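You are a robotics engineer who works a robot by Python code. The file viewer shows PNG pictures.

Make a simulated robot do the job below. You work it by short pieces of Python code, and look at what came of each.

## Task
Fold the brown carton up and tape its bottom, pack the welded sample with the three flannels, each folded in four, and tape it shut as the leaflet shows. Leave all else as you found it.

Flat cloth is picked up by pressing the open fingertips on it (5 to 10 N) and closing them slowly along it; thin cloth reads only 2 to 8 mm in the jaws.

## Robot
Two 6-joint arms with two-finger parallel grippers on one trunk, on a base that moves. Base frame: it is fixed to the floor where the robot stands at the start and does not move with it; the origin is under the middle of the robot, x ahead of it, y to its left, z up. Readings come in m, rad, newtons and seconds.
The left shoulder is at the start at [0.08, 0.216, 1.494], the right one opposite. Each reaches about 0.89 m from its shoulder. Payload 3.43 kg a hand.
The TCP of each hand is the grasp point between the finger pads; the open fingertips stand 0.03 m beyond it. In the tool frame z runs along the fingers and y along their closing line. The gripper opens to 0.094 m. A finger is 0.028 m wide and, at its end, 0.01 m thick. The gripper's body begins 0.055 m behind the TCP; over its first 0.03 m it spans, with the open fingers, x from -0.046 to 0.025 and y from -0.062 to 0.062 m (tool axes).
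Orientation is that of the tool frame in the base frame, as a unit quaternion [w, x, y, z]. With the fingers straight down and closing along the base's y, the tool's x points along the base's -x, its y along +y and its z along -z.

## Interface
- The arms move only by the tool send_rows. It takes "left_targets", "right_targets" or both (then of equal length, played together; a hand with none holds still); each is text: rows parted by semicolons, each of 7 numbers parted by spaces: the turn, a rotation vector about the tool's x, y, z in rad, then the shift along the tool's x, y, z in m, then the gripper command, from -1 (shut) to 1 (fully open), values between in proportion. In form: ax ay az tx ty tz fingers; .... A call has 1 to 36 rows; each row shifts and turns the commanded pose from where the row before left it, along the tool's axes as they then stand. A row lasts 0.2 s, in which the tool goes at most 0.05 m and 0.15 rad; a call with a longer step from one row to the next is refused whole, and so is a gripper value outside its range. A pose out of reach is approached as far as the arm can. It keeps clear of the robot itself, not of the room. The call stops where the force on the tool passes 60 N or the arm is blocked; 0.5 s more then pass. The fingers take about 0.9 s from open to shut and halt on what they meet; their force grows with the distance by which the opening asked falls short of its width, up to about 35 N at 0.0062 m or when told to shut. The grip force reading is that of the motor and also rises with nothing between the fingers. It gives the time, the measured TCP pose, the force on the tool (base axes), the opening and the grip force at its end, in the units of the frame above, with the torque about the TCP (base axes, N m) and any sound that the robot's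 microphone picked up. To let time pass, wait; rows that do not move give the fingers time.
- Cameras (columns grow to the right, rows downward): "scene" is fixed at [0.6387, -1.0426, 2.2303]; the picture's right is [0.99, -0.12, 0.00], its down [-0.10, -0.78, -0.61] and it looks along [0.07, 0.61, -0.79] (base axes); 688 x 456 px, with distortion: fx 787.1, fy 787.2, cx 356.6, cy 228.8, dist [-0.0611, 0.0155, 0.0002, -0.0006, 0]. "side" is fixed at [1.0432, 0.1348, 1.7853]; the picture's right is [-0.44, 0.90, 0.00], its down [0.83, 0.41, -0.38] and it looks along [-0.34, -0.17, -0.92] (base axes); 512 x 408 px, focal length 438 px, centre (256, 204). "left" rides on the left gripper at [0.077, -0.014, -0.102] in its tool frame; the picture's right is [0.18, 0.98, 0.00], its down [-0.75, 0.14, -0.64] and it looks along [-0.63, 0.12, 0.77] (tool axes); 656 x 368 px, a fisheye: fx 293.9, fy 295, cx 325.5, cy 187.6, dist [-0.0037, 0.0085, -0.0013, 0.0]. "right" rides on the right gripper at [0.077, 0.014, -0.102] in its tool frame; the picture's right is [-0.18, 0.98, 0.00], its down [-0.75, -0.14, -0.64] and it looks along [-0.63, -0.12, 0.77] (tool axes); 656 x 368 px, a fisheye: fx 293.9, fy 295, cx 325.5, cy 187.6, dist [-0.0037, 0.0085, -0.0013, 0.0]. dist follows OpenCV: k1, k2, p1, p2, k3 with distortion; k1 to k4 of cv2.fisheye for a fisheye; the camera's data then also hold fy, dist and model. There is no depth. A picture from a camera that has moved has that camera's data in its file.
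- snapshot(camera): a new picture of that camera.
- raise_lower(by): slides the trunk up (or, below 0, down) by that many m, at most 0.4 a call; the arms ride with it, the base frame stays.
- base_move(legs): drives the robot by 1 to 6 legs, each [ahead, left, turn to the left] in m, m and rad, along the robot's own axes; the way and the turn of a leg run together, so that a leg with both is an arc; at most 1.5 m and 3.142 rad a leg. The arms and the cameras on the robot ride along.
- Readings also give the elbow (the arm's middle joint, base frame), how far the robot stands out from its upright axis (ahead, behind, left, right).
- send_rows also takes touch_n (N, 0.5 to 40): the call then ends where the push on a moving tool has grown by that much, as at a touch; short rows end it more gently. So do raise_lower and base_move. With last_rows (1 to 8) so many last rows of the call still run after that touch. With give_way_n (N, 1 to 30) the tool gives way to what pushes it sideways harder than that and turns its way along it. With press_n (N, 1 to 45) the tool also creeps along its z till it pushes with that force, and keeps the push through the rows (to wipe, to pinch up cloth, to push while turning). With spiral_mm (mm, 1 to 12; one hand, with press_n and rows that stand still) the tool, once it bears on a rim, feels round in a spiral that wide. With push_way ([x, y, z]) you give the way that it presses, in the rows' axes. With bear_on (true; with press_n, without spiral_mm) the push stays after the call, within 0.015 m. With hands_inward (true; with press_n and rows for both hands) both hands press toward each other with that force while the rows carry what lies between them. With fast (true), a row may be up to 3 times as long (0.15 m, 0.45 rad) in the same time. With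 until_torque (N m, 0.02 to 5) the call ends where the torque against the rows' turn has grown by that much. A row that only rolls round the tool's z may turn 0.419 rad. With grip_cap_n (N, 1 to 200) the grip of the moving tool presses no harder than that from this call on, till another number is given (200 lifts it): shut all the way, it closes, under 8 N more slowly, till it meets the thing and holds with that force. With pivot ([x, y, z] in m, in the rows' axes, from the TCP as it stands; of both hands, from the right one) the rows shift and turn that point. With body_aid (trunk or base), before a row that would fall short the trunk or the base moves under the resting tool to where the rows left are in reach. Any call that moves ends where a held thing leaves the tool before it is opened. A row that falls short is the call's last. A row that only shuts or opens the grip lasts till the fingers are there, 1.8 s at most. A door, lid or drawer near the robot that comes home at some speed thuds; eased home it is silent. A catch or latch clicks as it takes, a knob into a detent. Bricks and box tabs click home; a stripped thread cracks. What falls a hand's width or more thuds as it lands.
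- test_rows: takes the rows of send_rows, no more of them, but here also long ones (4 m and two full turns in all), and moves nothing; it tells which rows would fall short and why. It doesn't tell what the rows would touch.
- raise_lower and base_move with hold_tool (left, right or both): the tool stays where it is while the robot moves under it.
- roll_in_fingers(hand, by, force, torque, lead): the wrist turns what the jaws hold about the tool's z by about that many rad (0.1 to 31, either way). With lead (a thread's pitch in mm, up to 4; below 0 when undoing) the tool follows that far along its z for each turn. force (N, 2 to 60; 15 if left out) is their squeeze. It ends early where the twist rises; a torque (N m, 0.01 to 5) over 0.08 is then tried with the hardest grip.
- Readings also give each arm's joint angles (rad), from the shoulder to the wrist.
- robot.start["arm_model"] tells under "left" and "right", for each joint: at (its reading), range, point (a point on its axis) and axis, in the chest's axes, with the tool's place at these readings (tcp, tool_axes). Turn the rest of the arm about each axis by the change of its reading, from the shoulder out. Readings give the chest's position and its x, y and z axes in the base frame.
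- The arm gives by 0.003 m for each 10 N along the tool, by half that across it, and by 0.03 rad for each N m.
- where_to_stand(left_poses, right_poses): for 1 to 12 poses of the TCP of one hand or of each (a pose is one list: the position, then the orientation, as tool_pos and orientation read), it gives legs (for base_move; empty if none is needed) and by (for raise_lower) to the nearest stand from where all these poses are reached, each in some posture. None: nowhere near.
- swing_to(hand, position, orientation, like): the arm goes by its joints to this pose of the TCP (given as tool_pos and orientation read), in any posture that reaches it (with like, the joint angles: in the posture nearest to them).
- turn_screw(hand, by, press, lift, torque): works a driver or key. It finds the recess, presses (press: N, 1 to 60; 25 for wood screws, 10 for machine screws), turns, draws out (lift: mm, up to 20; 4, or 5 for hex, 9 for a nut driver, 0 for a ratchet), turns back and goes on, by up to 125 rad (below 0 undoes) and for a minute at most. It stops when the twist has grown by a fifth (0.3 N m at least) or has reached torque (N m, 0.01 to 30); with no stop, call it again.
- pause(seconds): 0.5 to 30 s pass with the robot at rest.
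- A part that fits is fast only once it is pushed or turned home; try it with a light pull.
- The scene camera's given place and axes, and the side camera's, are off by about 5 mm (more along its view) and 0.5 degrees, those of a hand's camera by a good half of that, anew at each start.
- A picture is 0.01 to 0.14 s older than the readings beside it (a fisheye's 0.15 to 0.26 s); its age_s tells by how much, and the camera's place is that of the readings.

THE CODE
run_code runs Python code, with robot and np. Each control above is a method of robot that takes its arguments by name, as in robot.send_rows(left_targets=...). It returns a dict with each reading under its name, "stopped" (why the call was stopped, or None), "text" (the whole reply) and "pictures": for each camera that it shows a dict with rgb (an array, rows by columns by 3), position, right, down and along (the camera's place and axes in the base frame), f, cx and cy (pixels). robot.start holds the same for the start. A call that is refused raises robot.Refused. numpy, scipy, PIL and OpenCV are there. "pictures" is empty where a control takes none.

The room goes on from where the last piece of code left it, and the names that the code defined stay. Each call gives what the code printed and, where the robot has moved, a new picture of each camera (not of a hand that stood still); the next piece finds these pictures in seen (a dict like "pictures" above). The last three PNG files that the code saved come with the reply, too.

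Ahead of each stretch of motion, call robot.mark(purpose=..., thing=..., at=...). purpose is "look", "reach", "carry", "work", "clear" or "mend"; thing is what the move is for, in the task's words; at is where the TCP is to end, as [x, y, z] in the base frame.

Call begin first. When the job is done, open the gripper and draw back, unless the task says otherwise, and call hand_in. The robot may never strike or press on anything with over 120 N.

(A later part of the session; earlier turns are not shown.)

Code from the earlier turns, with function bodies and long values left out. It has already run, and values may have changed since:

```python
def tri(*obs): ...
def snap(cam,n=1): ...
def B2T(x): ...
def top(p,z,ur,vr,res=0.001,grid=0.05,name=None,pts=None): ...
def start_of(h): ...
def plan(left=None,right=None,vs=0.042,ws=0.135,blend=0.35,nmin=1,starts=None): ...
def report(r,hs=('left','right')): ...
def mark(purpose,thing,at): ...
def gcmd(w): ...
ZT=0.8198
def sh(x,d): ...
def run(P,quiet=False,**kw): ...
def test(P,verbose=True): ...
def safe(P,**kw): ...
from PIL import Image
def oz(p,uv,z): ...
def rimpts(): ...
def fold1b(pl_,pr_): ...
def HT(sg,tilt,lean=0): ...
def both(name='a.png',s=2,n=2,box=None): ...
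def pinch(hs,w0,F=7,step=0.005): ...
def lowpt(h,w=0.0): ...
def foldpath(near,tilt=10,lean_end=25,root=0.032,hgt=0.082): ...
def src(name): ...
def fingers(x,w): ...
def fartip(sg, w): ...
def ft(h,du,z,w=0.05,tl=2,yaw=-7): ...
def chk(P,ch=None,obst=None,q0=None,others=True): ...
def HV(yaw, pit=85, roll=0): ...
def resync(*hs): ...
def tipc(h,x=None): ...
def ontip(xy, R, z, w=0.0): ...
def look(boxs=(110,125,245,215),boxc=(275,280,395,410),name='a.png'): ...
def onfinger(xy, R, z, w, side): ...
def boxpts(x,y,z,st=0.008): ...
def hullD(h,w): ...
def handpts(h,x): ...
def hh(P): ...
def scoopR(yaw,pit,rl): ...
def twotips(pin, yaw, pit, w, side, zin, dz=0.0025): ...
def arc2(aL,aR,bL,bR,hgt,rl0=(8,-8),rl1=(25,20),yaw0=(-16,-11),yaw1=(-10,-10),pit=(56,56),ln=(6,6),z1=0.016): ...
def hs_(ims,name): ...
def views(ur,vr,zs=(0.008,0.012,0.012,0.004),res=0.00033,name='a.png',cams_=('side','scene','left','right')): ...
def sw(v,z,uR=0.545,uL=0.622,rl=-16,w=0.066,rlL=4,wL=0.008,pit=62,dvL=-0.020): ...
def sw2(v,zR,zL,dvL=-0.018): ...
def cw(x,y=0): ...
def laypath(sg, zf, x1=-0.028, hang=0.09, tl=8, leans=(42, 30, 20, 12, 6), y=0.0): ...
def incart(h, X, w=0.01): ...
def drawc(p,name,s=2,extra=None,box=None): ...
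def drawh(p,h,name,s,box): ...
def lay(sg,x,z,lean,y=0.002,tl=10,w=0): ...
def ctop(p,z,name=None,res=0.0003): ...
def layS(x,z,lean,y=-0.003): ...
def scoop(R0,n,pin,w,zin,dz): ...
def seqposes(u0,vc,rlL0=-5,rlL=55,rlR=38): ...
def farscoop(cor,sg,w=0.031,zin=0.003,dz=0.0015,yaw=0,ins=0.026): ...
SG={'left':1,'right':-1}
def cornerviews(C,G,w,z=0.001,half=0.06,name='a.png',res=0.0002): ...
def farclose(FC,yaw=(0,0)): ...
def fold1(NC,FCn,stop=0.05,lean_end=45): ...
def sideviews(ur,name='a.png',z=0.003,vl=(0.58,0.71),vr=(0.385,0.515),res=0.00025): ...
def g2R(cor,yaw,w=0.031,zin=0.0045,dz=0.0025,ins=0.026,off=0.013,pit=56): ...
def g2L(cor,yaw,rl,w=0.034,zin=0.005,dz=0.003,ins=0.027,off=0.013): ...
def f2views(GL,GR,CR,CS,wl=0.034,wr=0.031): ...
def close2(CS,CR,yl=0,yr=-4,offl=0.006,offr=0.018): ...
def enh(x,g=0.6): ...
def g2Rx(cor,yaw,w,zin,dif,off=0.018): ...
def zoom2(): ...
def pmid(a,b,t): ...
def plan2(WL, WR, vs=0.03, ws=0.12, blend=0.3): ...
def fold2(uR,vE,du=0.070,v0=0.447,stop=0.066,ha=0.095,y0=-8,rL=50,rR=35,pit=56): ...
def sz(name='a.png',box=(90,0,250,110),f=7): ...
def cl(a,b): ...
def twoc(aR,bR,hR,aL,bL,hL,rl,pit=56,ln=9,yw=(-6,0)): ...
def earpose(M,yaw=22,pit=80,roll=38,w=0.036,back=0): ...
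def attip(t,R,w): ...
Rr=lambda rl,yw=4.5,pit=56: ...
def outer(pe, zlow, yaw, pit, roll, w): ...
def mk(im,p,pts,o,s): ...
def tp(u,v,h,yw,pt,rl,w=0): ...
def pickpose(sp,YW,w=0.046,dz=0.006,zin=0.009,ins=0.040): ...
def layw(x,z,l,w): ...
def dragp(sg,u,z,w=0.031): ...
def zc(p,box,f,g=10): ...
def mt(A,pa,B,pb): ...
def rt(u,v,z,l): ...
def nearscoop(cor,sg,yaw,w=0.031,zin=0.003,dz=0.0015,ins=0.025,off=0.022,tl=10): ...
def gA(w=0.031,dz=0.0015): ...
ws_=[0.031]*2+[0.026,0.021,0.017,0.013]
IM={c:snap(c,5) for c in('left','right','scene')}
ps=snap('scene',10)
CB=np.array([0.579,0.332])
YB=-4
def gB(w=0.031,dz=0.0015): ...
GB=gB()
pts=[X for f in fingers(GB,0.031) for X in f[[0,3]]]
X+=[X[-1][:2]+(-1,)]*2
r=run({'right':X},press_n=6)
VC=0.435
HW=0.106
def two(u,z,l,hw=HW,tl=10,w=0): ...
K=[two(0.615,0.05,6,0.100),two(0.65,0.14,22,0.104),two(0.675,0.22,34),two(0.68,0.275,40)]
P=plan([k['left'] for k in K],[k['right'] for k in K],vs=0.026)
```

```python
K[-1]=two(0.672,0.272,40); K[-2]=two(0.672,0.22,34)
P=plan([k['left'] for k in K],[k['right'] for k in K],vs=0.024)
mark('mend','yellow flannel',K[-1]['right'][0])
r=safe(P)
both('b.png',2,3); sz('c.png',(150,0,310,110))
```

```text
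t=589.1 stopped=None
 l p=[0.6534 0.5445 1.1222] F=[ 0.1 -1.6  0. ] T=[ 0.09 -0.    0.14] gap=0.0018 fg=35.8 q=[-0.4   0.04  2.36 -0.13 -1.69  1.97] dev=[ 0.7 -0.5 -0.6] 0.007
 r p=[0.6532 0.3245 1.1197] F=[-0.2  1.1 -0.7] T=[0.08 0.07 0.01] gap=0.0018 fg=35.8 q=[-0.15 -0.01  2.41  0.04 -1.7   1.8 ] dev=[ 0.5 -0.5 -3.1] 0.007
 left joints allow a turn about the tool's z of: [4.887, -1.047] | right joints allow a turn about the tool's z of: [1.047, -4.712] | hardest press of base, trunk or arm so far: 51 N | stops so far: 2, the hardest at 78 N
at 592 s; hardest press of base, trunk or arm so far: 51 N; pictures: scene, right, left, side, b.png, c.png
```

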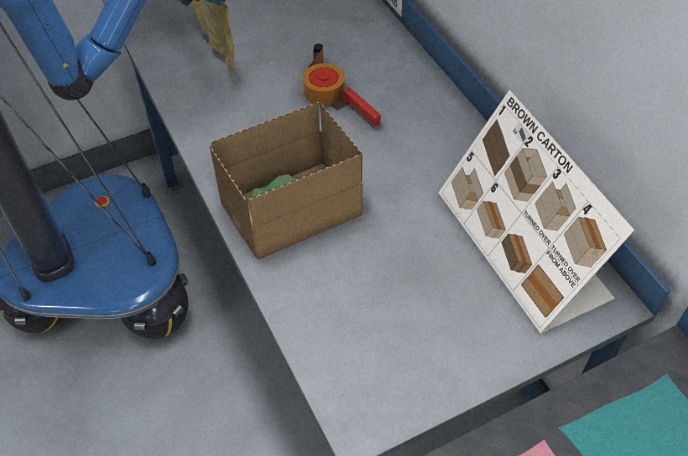

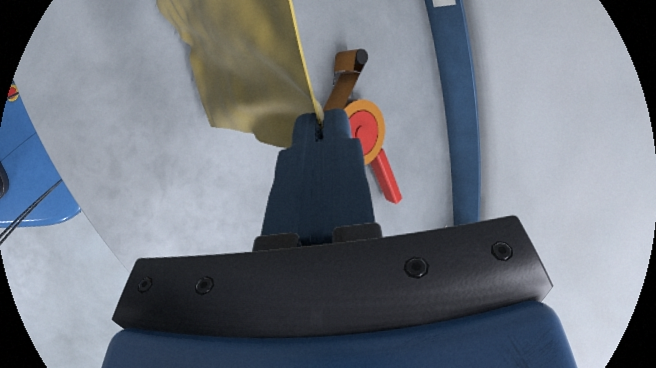

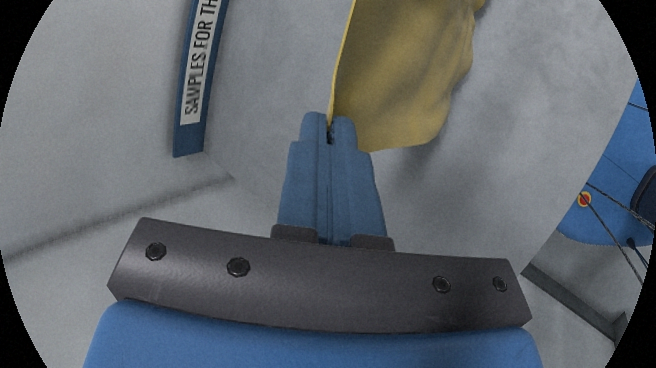

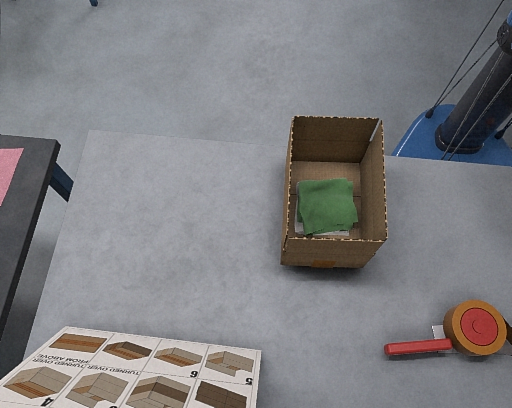

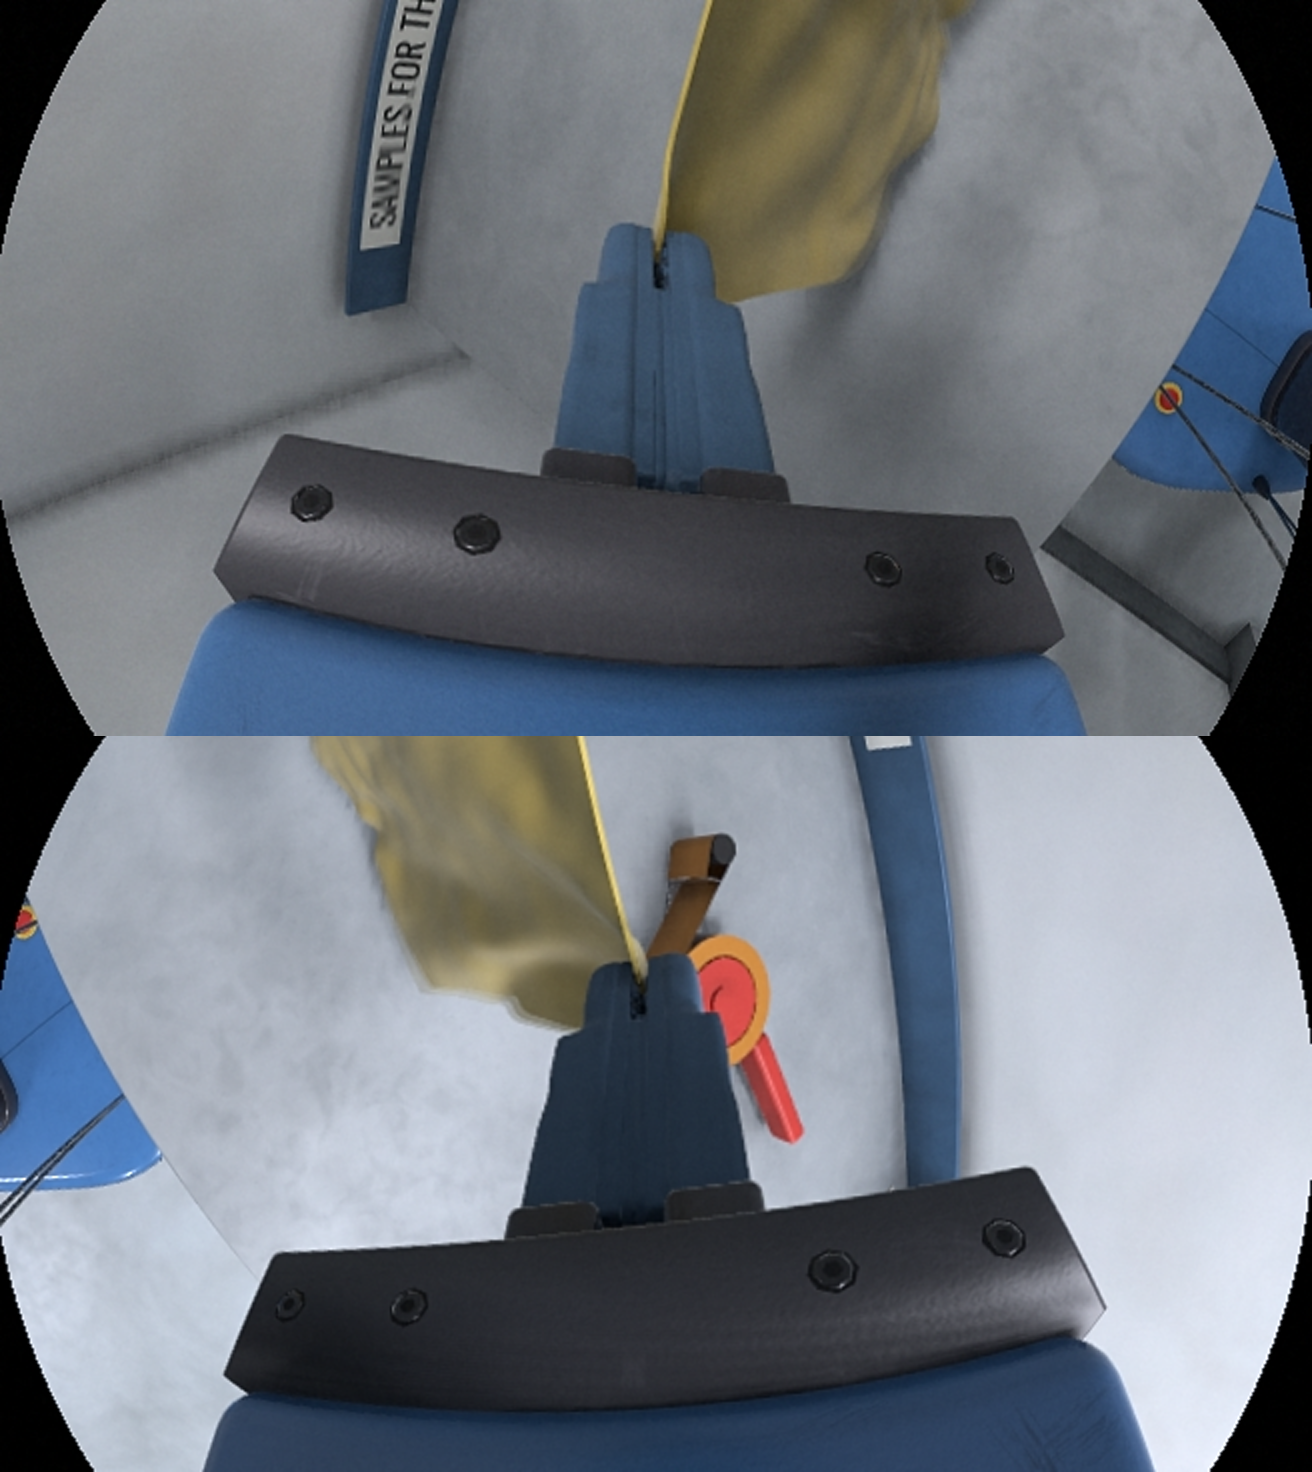

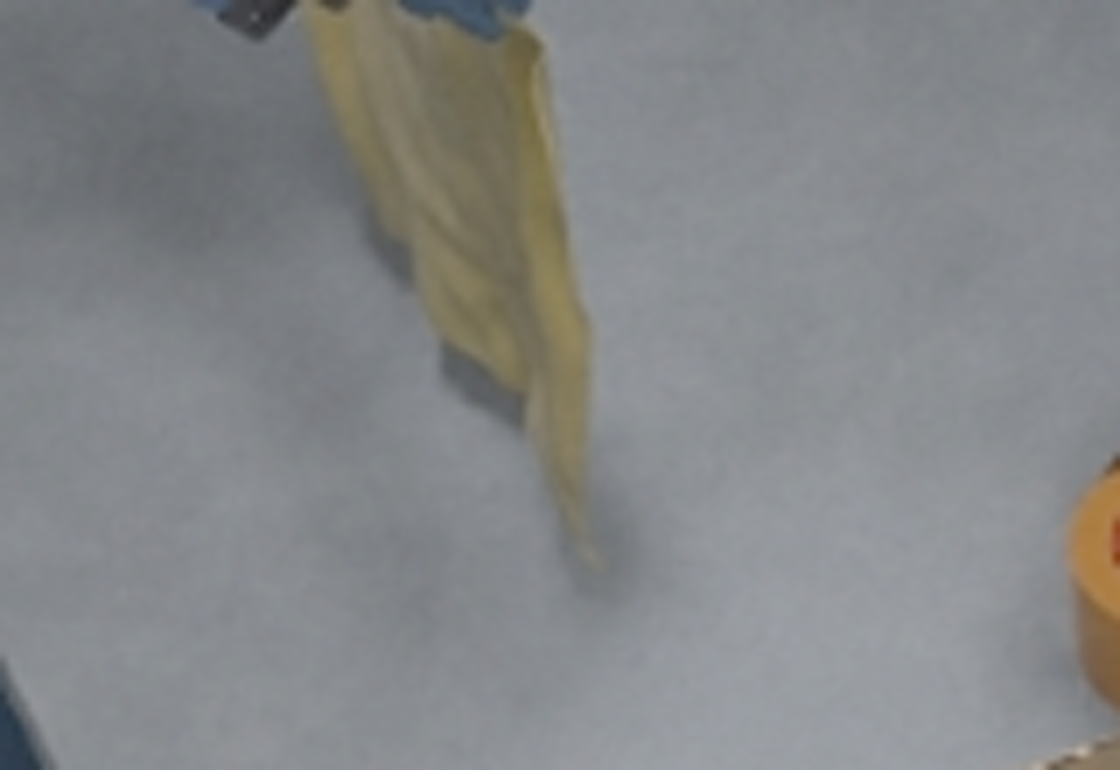

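```python
K=[two(0.680,0.248,38),two(0.720,0.205,34),two(0.785,0.140,28),two(0.845,0.085,24)]
P=plan([k['left'] for k in K],[k['right'] for k in K],vs=0.02); chk(P); print(hh(P).min())
mark('work','yellow flannel',K[-1]['right'][0])
r=safe(P)
IM={c:snap(c,5) for c in('left','right','scene')}
ur=(0.60,0.90); vr=(0.27,0.60)
hs_([top(IM['left'],ZT+0.001,ur,vr,0.0007,0.02),top(IM['right'],ZT+0.001,ur,vr,0.0007,0.02),top(IM['scene'],ZT+0.001,ur,vr,0.0007,0.02)],'a.png')
both('b.png',2,3)
```

```text
left mar [1.47 1.19 0.22 2.74 0.32 1.03]  min|q6| 1.25 maxdq 0.11 Dmax 0.595 end [-0.22  0.45  1.25  0.07 -1.25  1.82] | carton 0.482@13 mast 0.071 lowest 0.0866
right mar [1.72 1.14 0.16 2.73 0.32 1.2 ]  min|q6| 1.29 maxdq 0.11 Dmax 0.586 end [-0.07  0.42  1.3   0.13 -1.29  1.67] | carton 0.259@14 mast 0.076 lowest 0.0866
arms 0.042@0 of 15 (end 0.049)
0.055
t=595.3 stopped=None
 l p=[0.833  0.5448 0.9377] F=[-0.9 -0.6  0.2] T=[-0.02 -0.25  0.14] gap=0.0018 fg=35.0 q=[-0.22  0.45  1.25  0.07 -1.25  1.82] dev=[ 0.2 -0.9 -0.1] 0.006
 r p=[0.832  0.3242 0.9344] F=[-1.2  0.2  0.4] T=[ 0.1  -0.14  0.11] gap=0.0018 fg=35.1 q=[-0.07  0.41  1.3   0.14 -1.28  1.67] dev=[-0.8 -0.  -3.4] 0.006
 left joints allow a turn about the tool's z of: [4.712, -1.047] | right joints allow a turn about the tool's z of: [1.222, -4.538] | hardest press of base, trunk or arm so far: 51 N | stops so far: 2, the hardest at 78 N
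at 595 s; hardest press of base, trunk or arm so far: 51 N; pictures: scene, right, left, side, a.png, b.png
```

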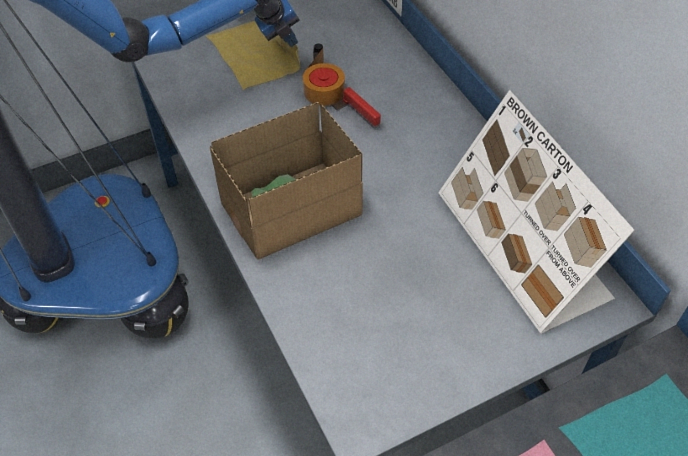

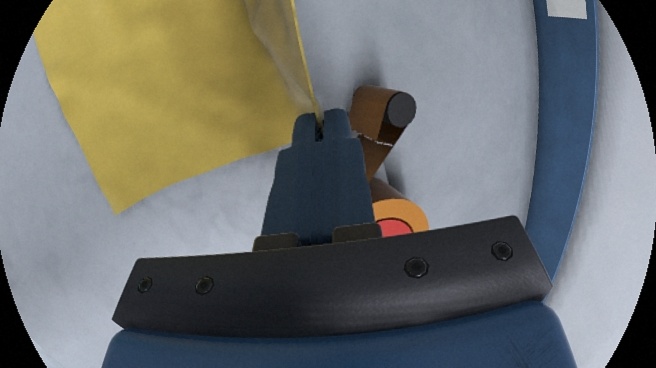

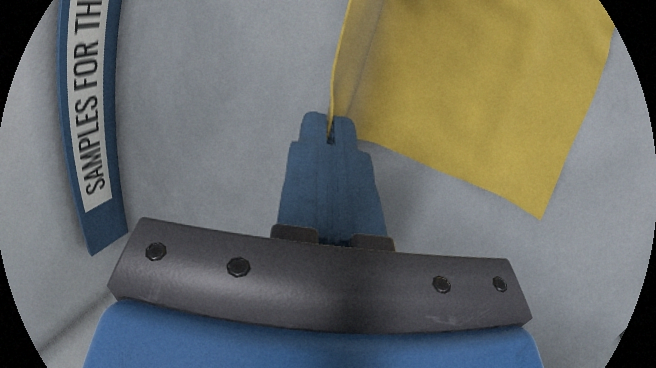

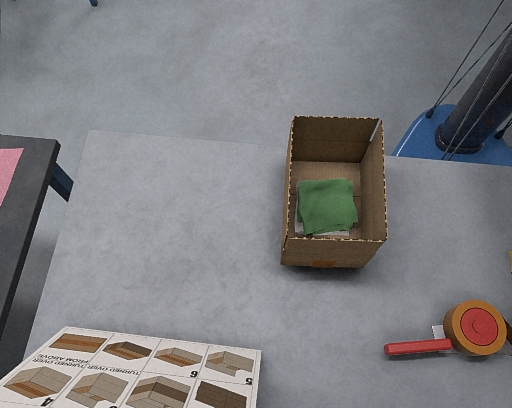

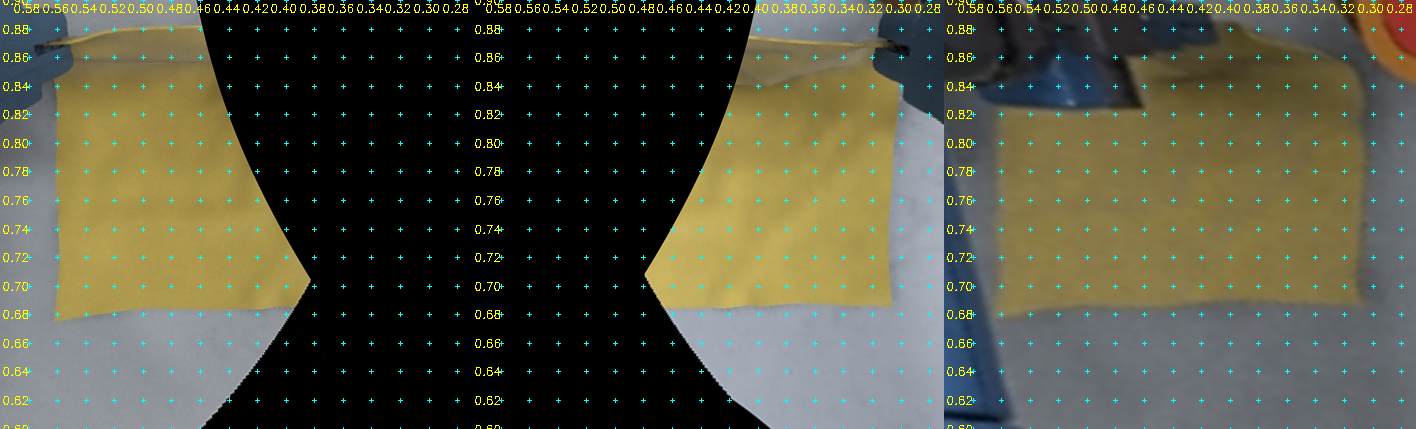

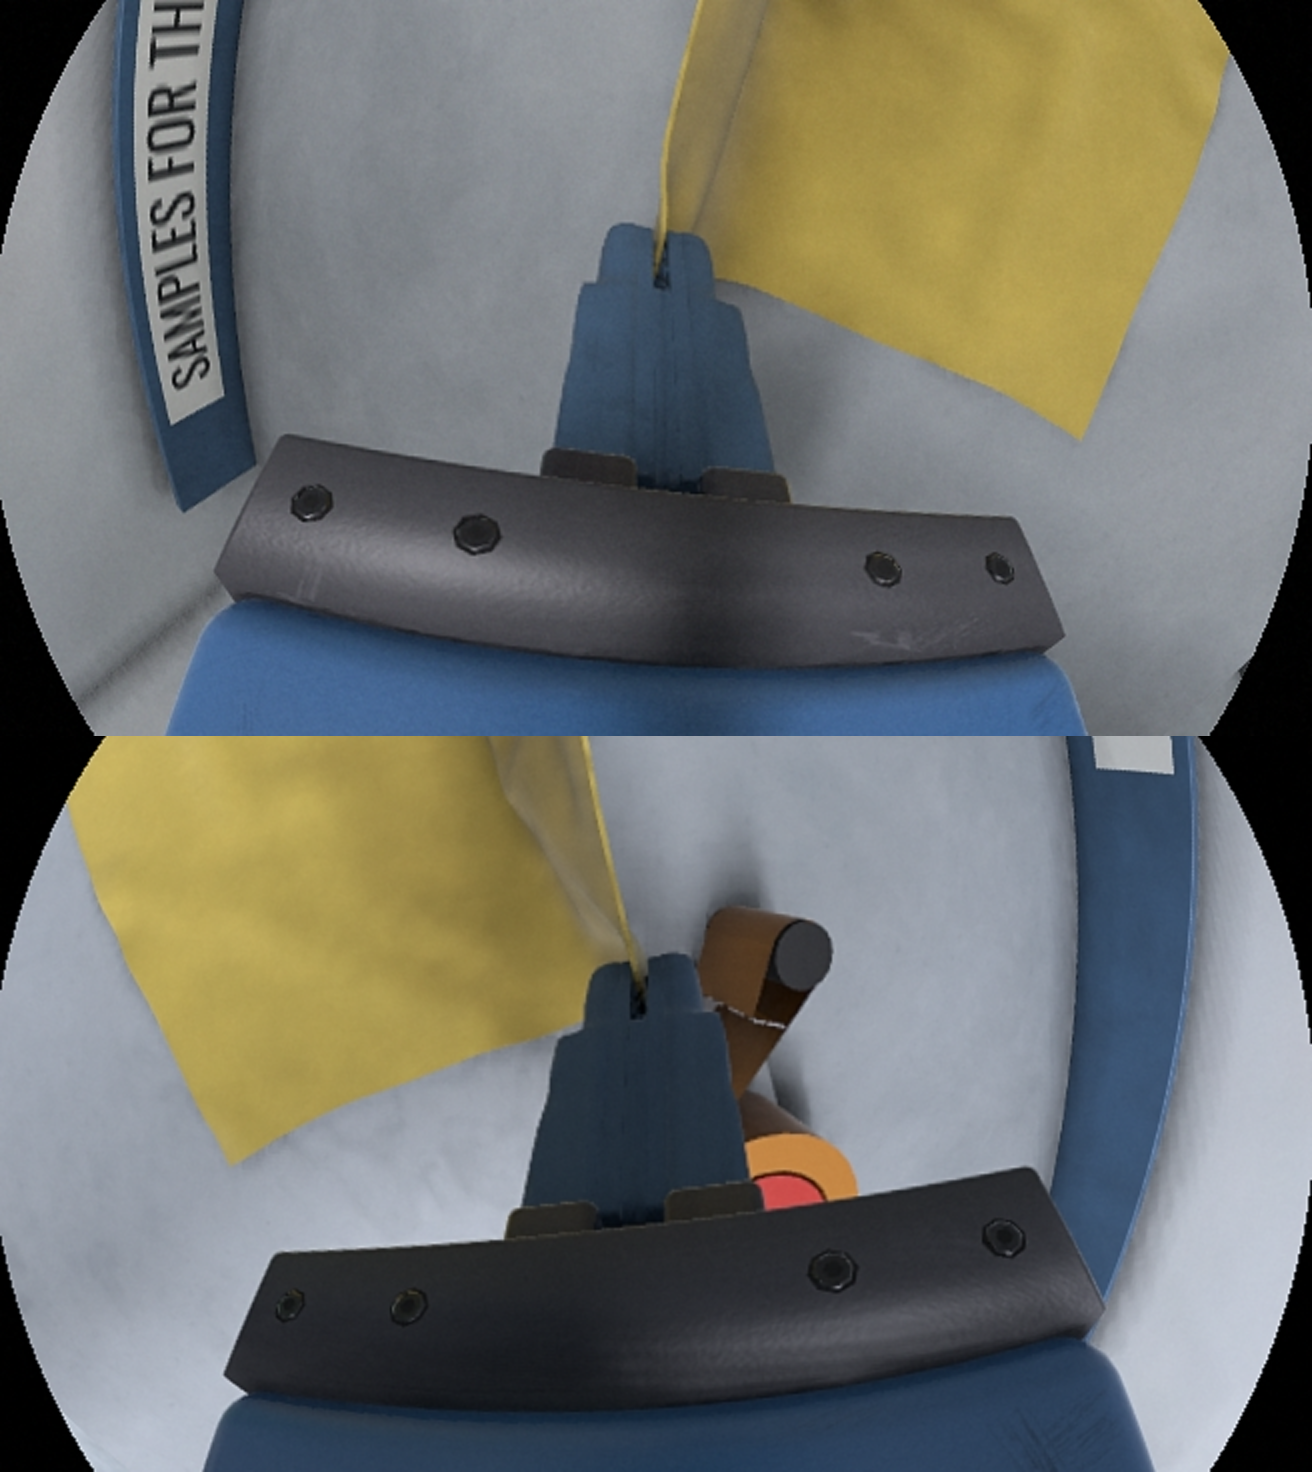

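```python
NCu={'left':0.678,'right':0.684}
def f1(h,x,z,l,w=0): return ontip((NCu[h]+x,VC+SG[h]*HW),HT(SG[h],10,l),ZT+z+(0.003 if h=='right' else 0),w)
W={h:[f1(h,*a) for a in((0.140,0.102,26),(0.100,0.076,33),(0.068,0.038,41),(0.046,0.017,45),(0.036,0.018,45))] for h in NCu}
P=plan(W['left'],W['right'],vs=0.018,ws=0.12); chk(P)
mark('work','yellow flannel',W['right'][-1][0])
r=safe(P)
IM={c:snap(c,5) for c in('left','right','scene')}
ur=(0.64,0.84)
hs_([top(IM['left'],ZT+0.003,ur,(0.47,0.60),0.00025,0.01),top(IM['right'],ZT+0.003,ur,(0.28,0.41),0.00025,0.01)],'a.png')
both('b.png',2,2); sz('c.png',(170,0,330,110))
```

```text
left mar [1.49 1.06 0.96 2.65 0.71 0.88]  min|q6| 0.74 maxdq 0.10 Dmax 0.589 end [-0.38 -0.09  1.61 -0.22 -0.74  2.12] | carton 0.480@10 mast 0.067 lowest 0.0202
right mar [1.72 1.03 0.91 2.73 0.68 1.23]  min|q6| 0.73 maxdq 0.09 Dmax 0.580 end [-0.14 -0.13  1.66  0.03 -0.73  1.77] | carton 0.260@0 mast 0.065 lowest 0.0232
arms 0.039@10 of 12 (end 0.039)
t=598.2 stopped=None
 l p=[0.6928 0.5436 0.8672] F=[ 0.1 -0.7  0.3] T=[ 0.04 -0.08  0.01] gap=0.0018 fg=35.5 q=[-0.38 -0.09  1.61 -0.22 -0.74  2.12] dev=[ 0.  -1.1 -0.5] 0.003
 r p=[0.698  0.3255 0.8677] F=[0.1 0.4 0.7] T=[0.05 0.02 0.14] gap=0.0018 fg=35.1 q=[-0.14 -0.13  1.65  0.03 -0.72  1.77] dev=[-0.8  0.2 -3. ] 0.004
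 left joints allow a turn about the tool's z of: [5.061, -0.873] | right joints allow a turn about the tool's z of: [1.222, -4.712] | hardest press of base, trunk or arm so far: 51 N | stops so far: 2, the hardest at 78 N
at 598 s; hardest press of base, trunk or arm so far: 51 N; pictures: scene, right, left, side, a.png, b.png, c.png
```

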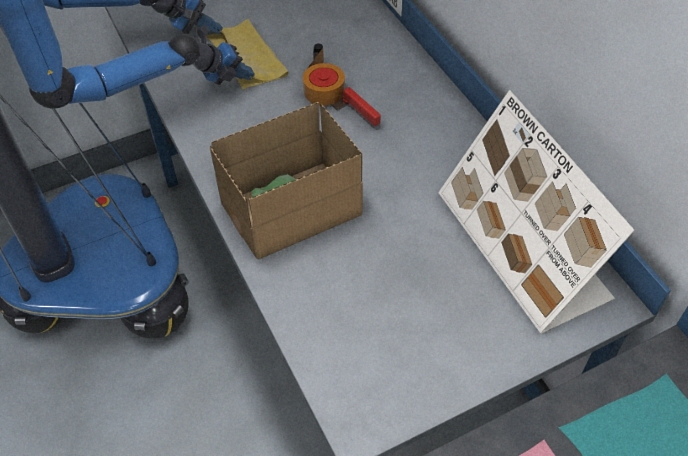

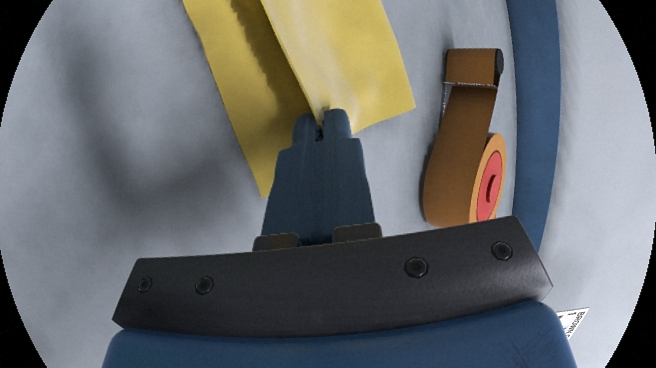

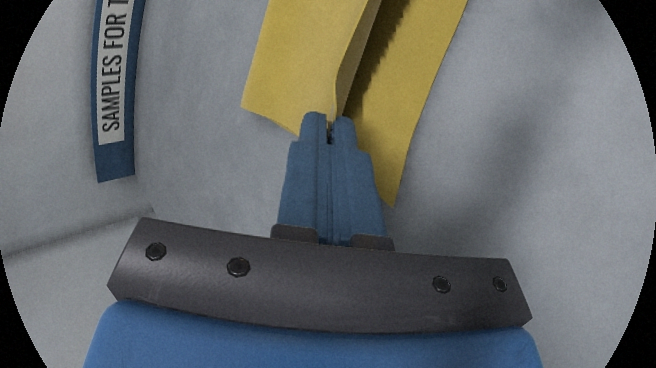

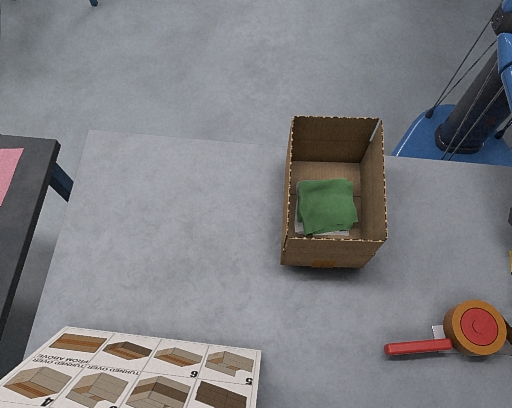

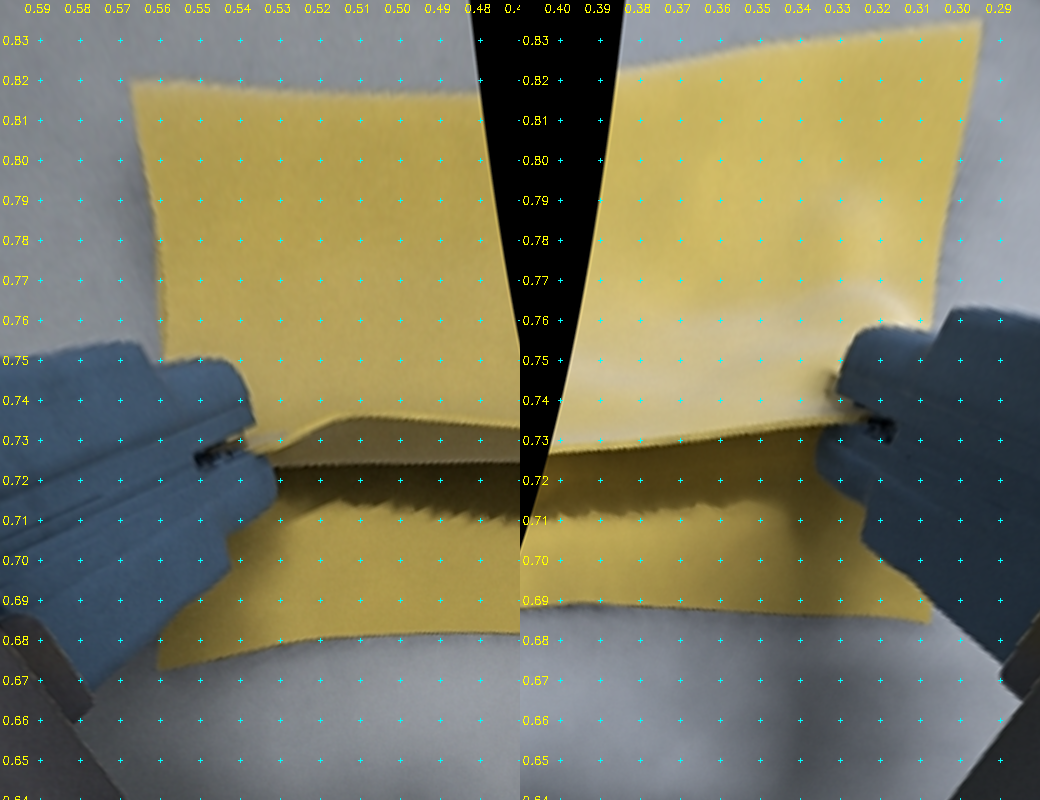

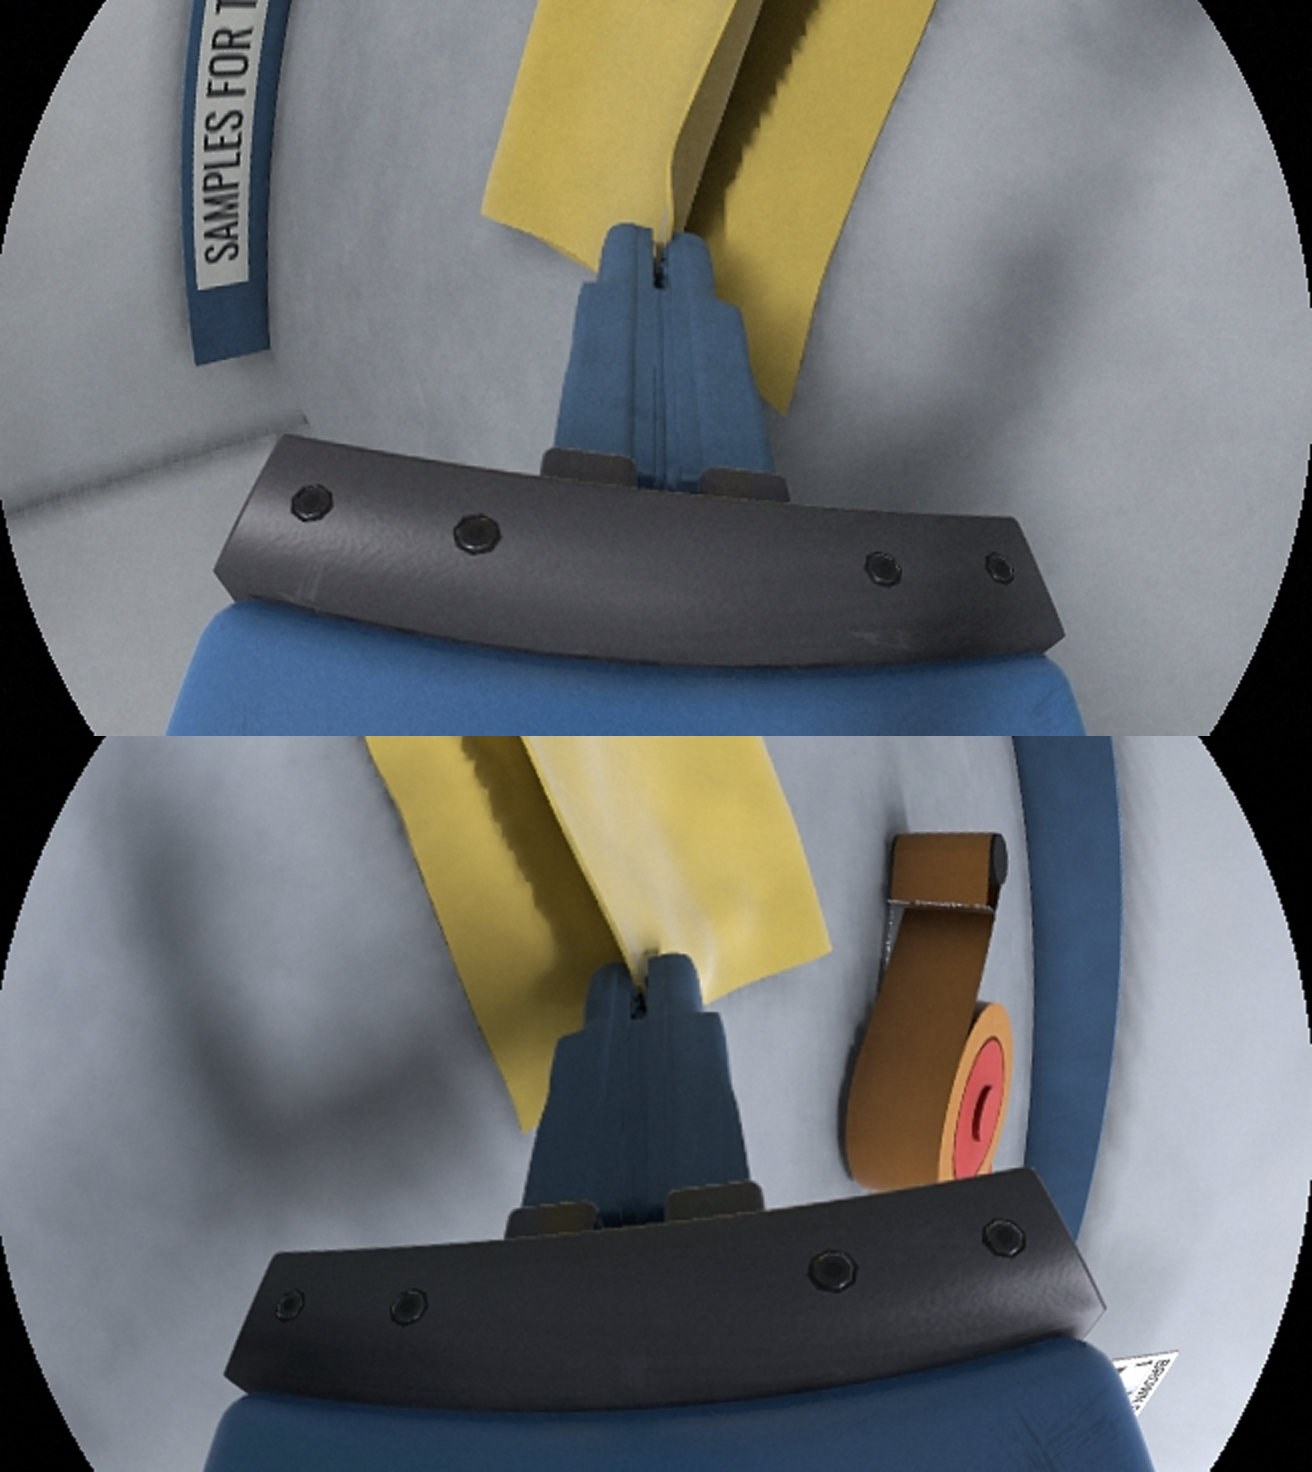

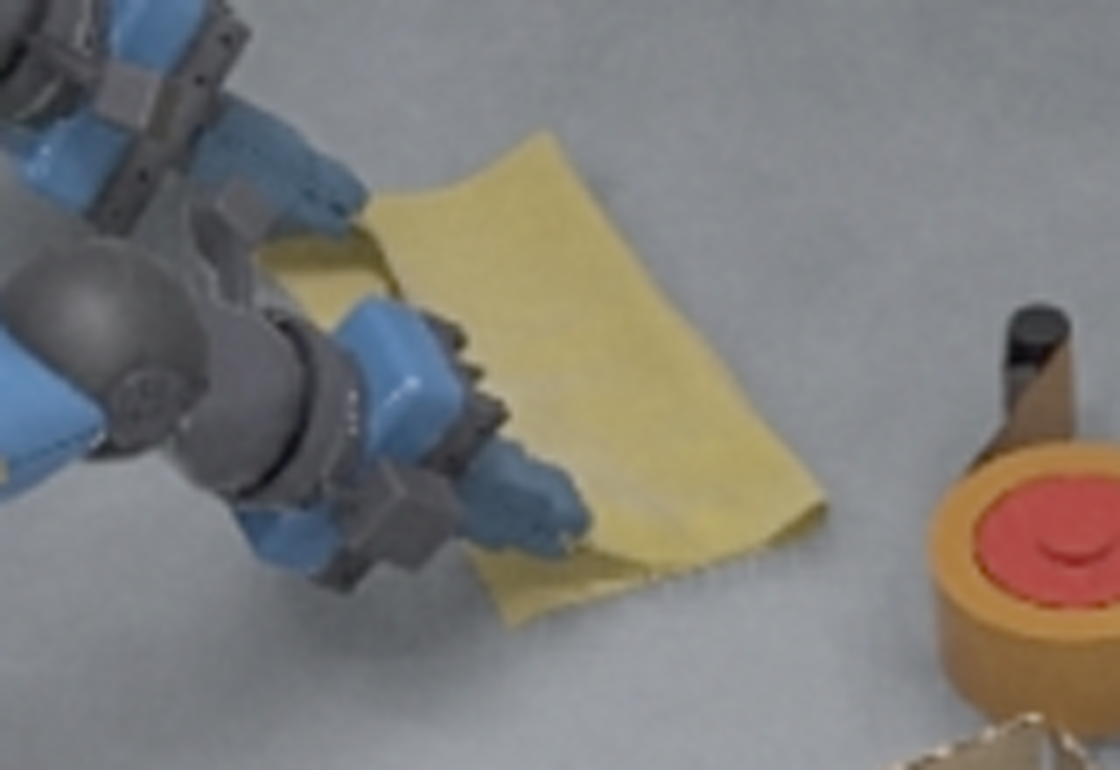

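```python
for a,b,c in((('right',(415.5,107)),(287.8,71.6),'spineR'),(('left',(241,106.5)),(247.3,18),'spineL'),(('right',(262.5,198)),(242.8,89.7),'nearR')):
    X,e=tri((IM[a[0]],a[1]),(IM['scene'],b)); print(c,(B2T(X)-[0,0,ZT]).round(4),e)
print(oz(IM['left'],(393.5,206),ZT+0.001),tipc('left'),tipc('right'))
```

```text
spineR [0.8154 0.3026 0.0153] [0.001, 0.001]
spineL [0.8058 0.5622 0.0138] [0.0019, 0.0019]
nearR [0.686  0.3063 0.001 ] [0.0003, 0.0003]
[0.6728 0.5606 0.8208] [0.714  0.5399 0.8463] [0.7192 0.3292 0.8468]
at 598 s; hardest press of base, trunk or arm so far: 51 N; pictures: none, as the robot has not moved
```

```python
E={h:sh(W[h][-1],(-0.013,0,0.002)) for h in W}
PP={}
for h in('left','right'):
    e=E[h]; Wa=[sh(W[h][-1],(-0.004,0,0.001)),sh(W[h][-1],(-0.009,0,0.002)),e]
    W0=[(e[0]+[-0.001,0,-0.001],e[1],gcmd(0.016))]*3
    Wd=[(e[0]+[-0.022,0,0.004],e[1],gcmd(0.02)),(e[0]+[-0.036,0,0.024],e[1],gcmd(0.028))]
    PP[h]=(Wa+W0,Wd)
P=plan(PP['left'][1],PP['right'][1],vs=0.014,starts={h:PP[h][0][-1] for h in PP})
P={h:PP[h][0]+P[h] for h in P}
mark('clear','yellow flannel',P['right'][-1][0])
r=safe(P)
IM={c:snap(c,5) for c in('left','right','scene')}
hs_([top(IM['left'],ZT+0.004,ur,(0.47,0.60),0.00025,0.01),top(IM['right'],ZT+0.004,ur,(0.28,0.41),0.00025,0.01)],'a.png')
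sz('c.png',(170,0,330,110)); top(IM['scene'],ZT+0.004,(0.64,0.86),(0.27,0.60),0.0004,0.02,'b.png')
```

```text
t=601.0 stopped=None
 l p=[0.6446 0.5434 0.8931] F=[-0.9  0.9 -0.1] T=[-0.11 -0.29  0.05] gap=0.0264 fg=0.1 q=[-0.44 -0.22  1.81 -0.26 -0.83  2.19] dev=[ 0.9 -1.3 -0.6] 0.005
 r p=[0.6494 0.3258 0.8937] F=[ 0.5  1.5 -0.5] T=[-0.15  0.09  0.03] gap=0.0288 fg=0.0 q=[-0.17 -0.27  1.86 -0.   -0.8   1.82] dev=[-0.4  0.5 -3. ] 0.007
 left joints allow a turn about the tool's z of: [5.061, -0.698] | right joints allow a turn about the tool's z of: [1.047, -4.712] | hardest press of base, trunk or arm so far: 51 N | stops so far: 2, the hardest at 78 N
at 601 s; hardest press of base, trunk or arm so far: 51 N; pictures: scene, right, left, side, a.png, c.png, b.png
```

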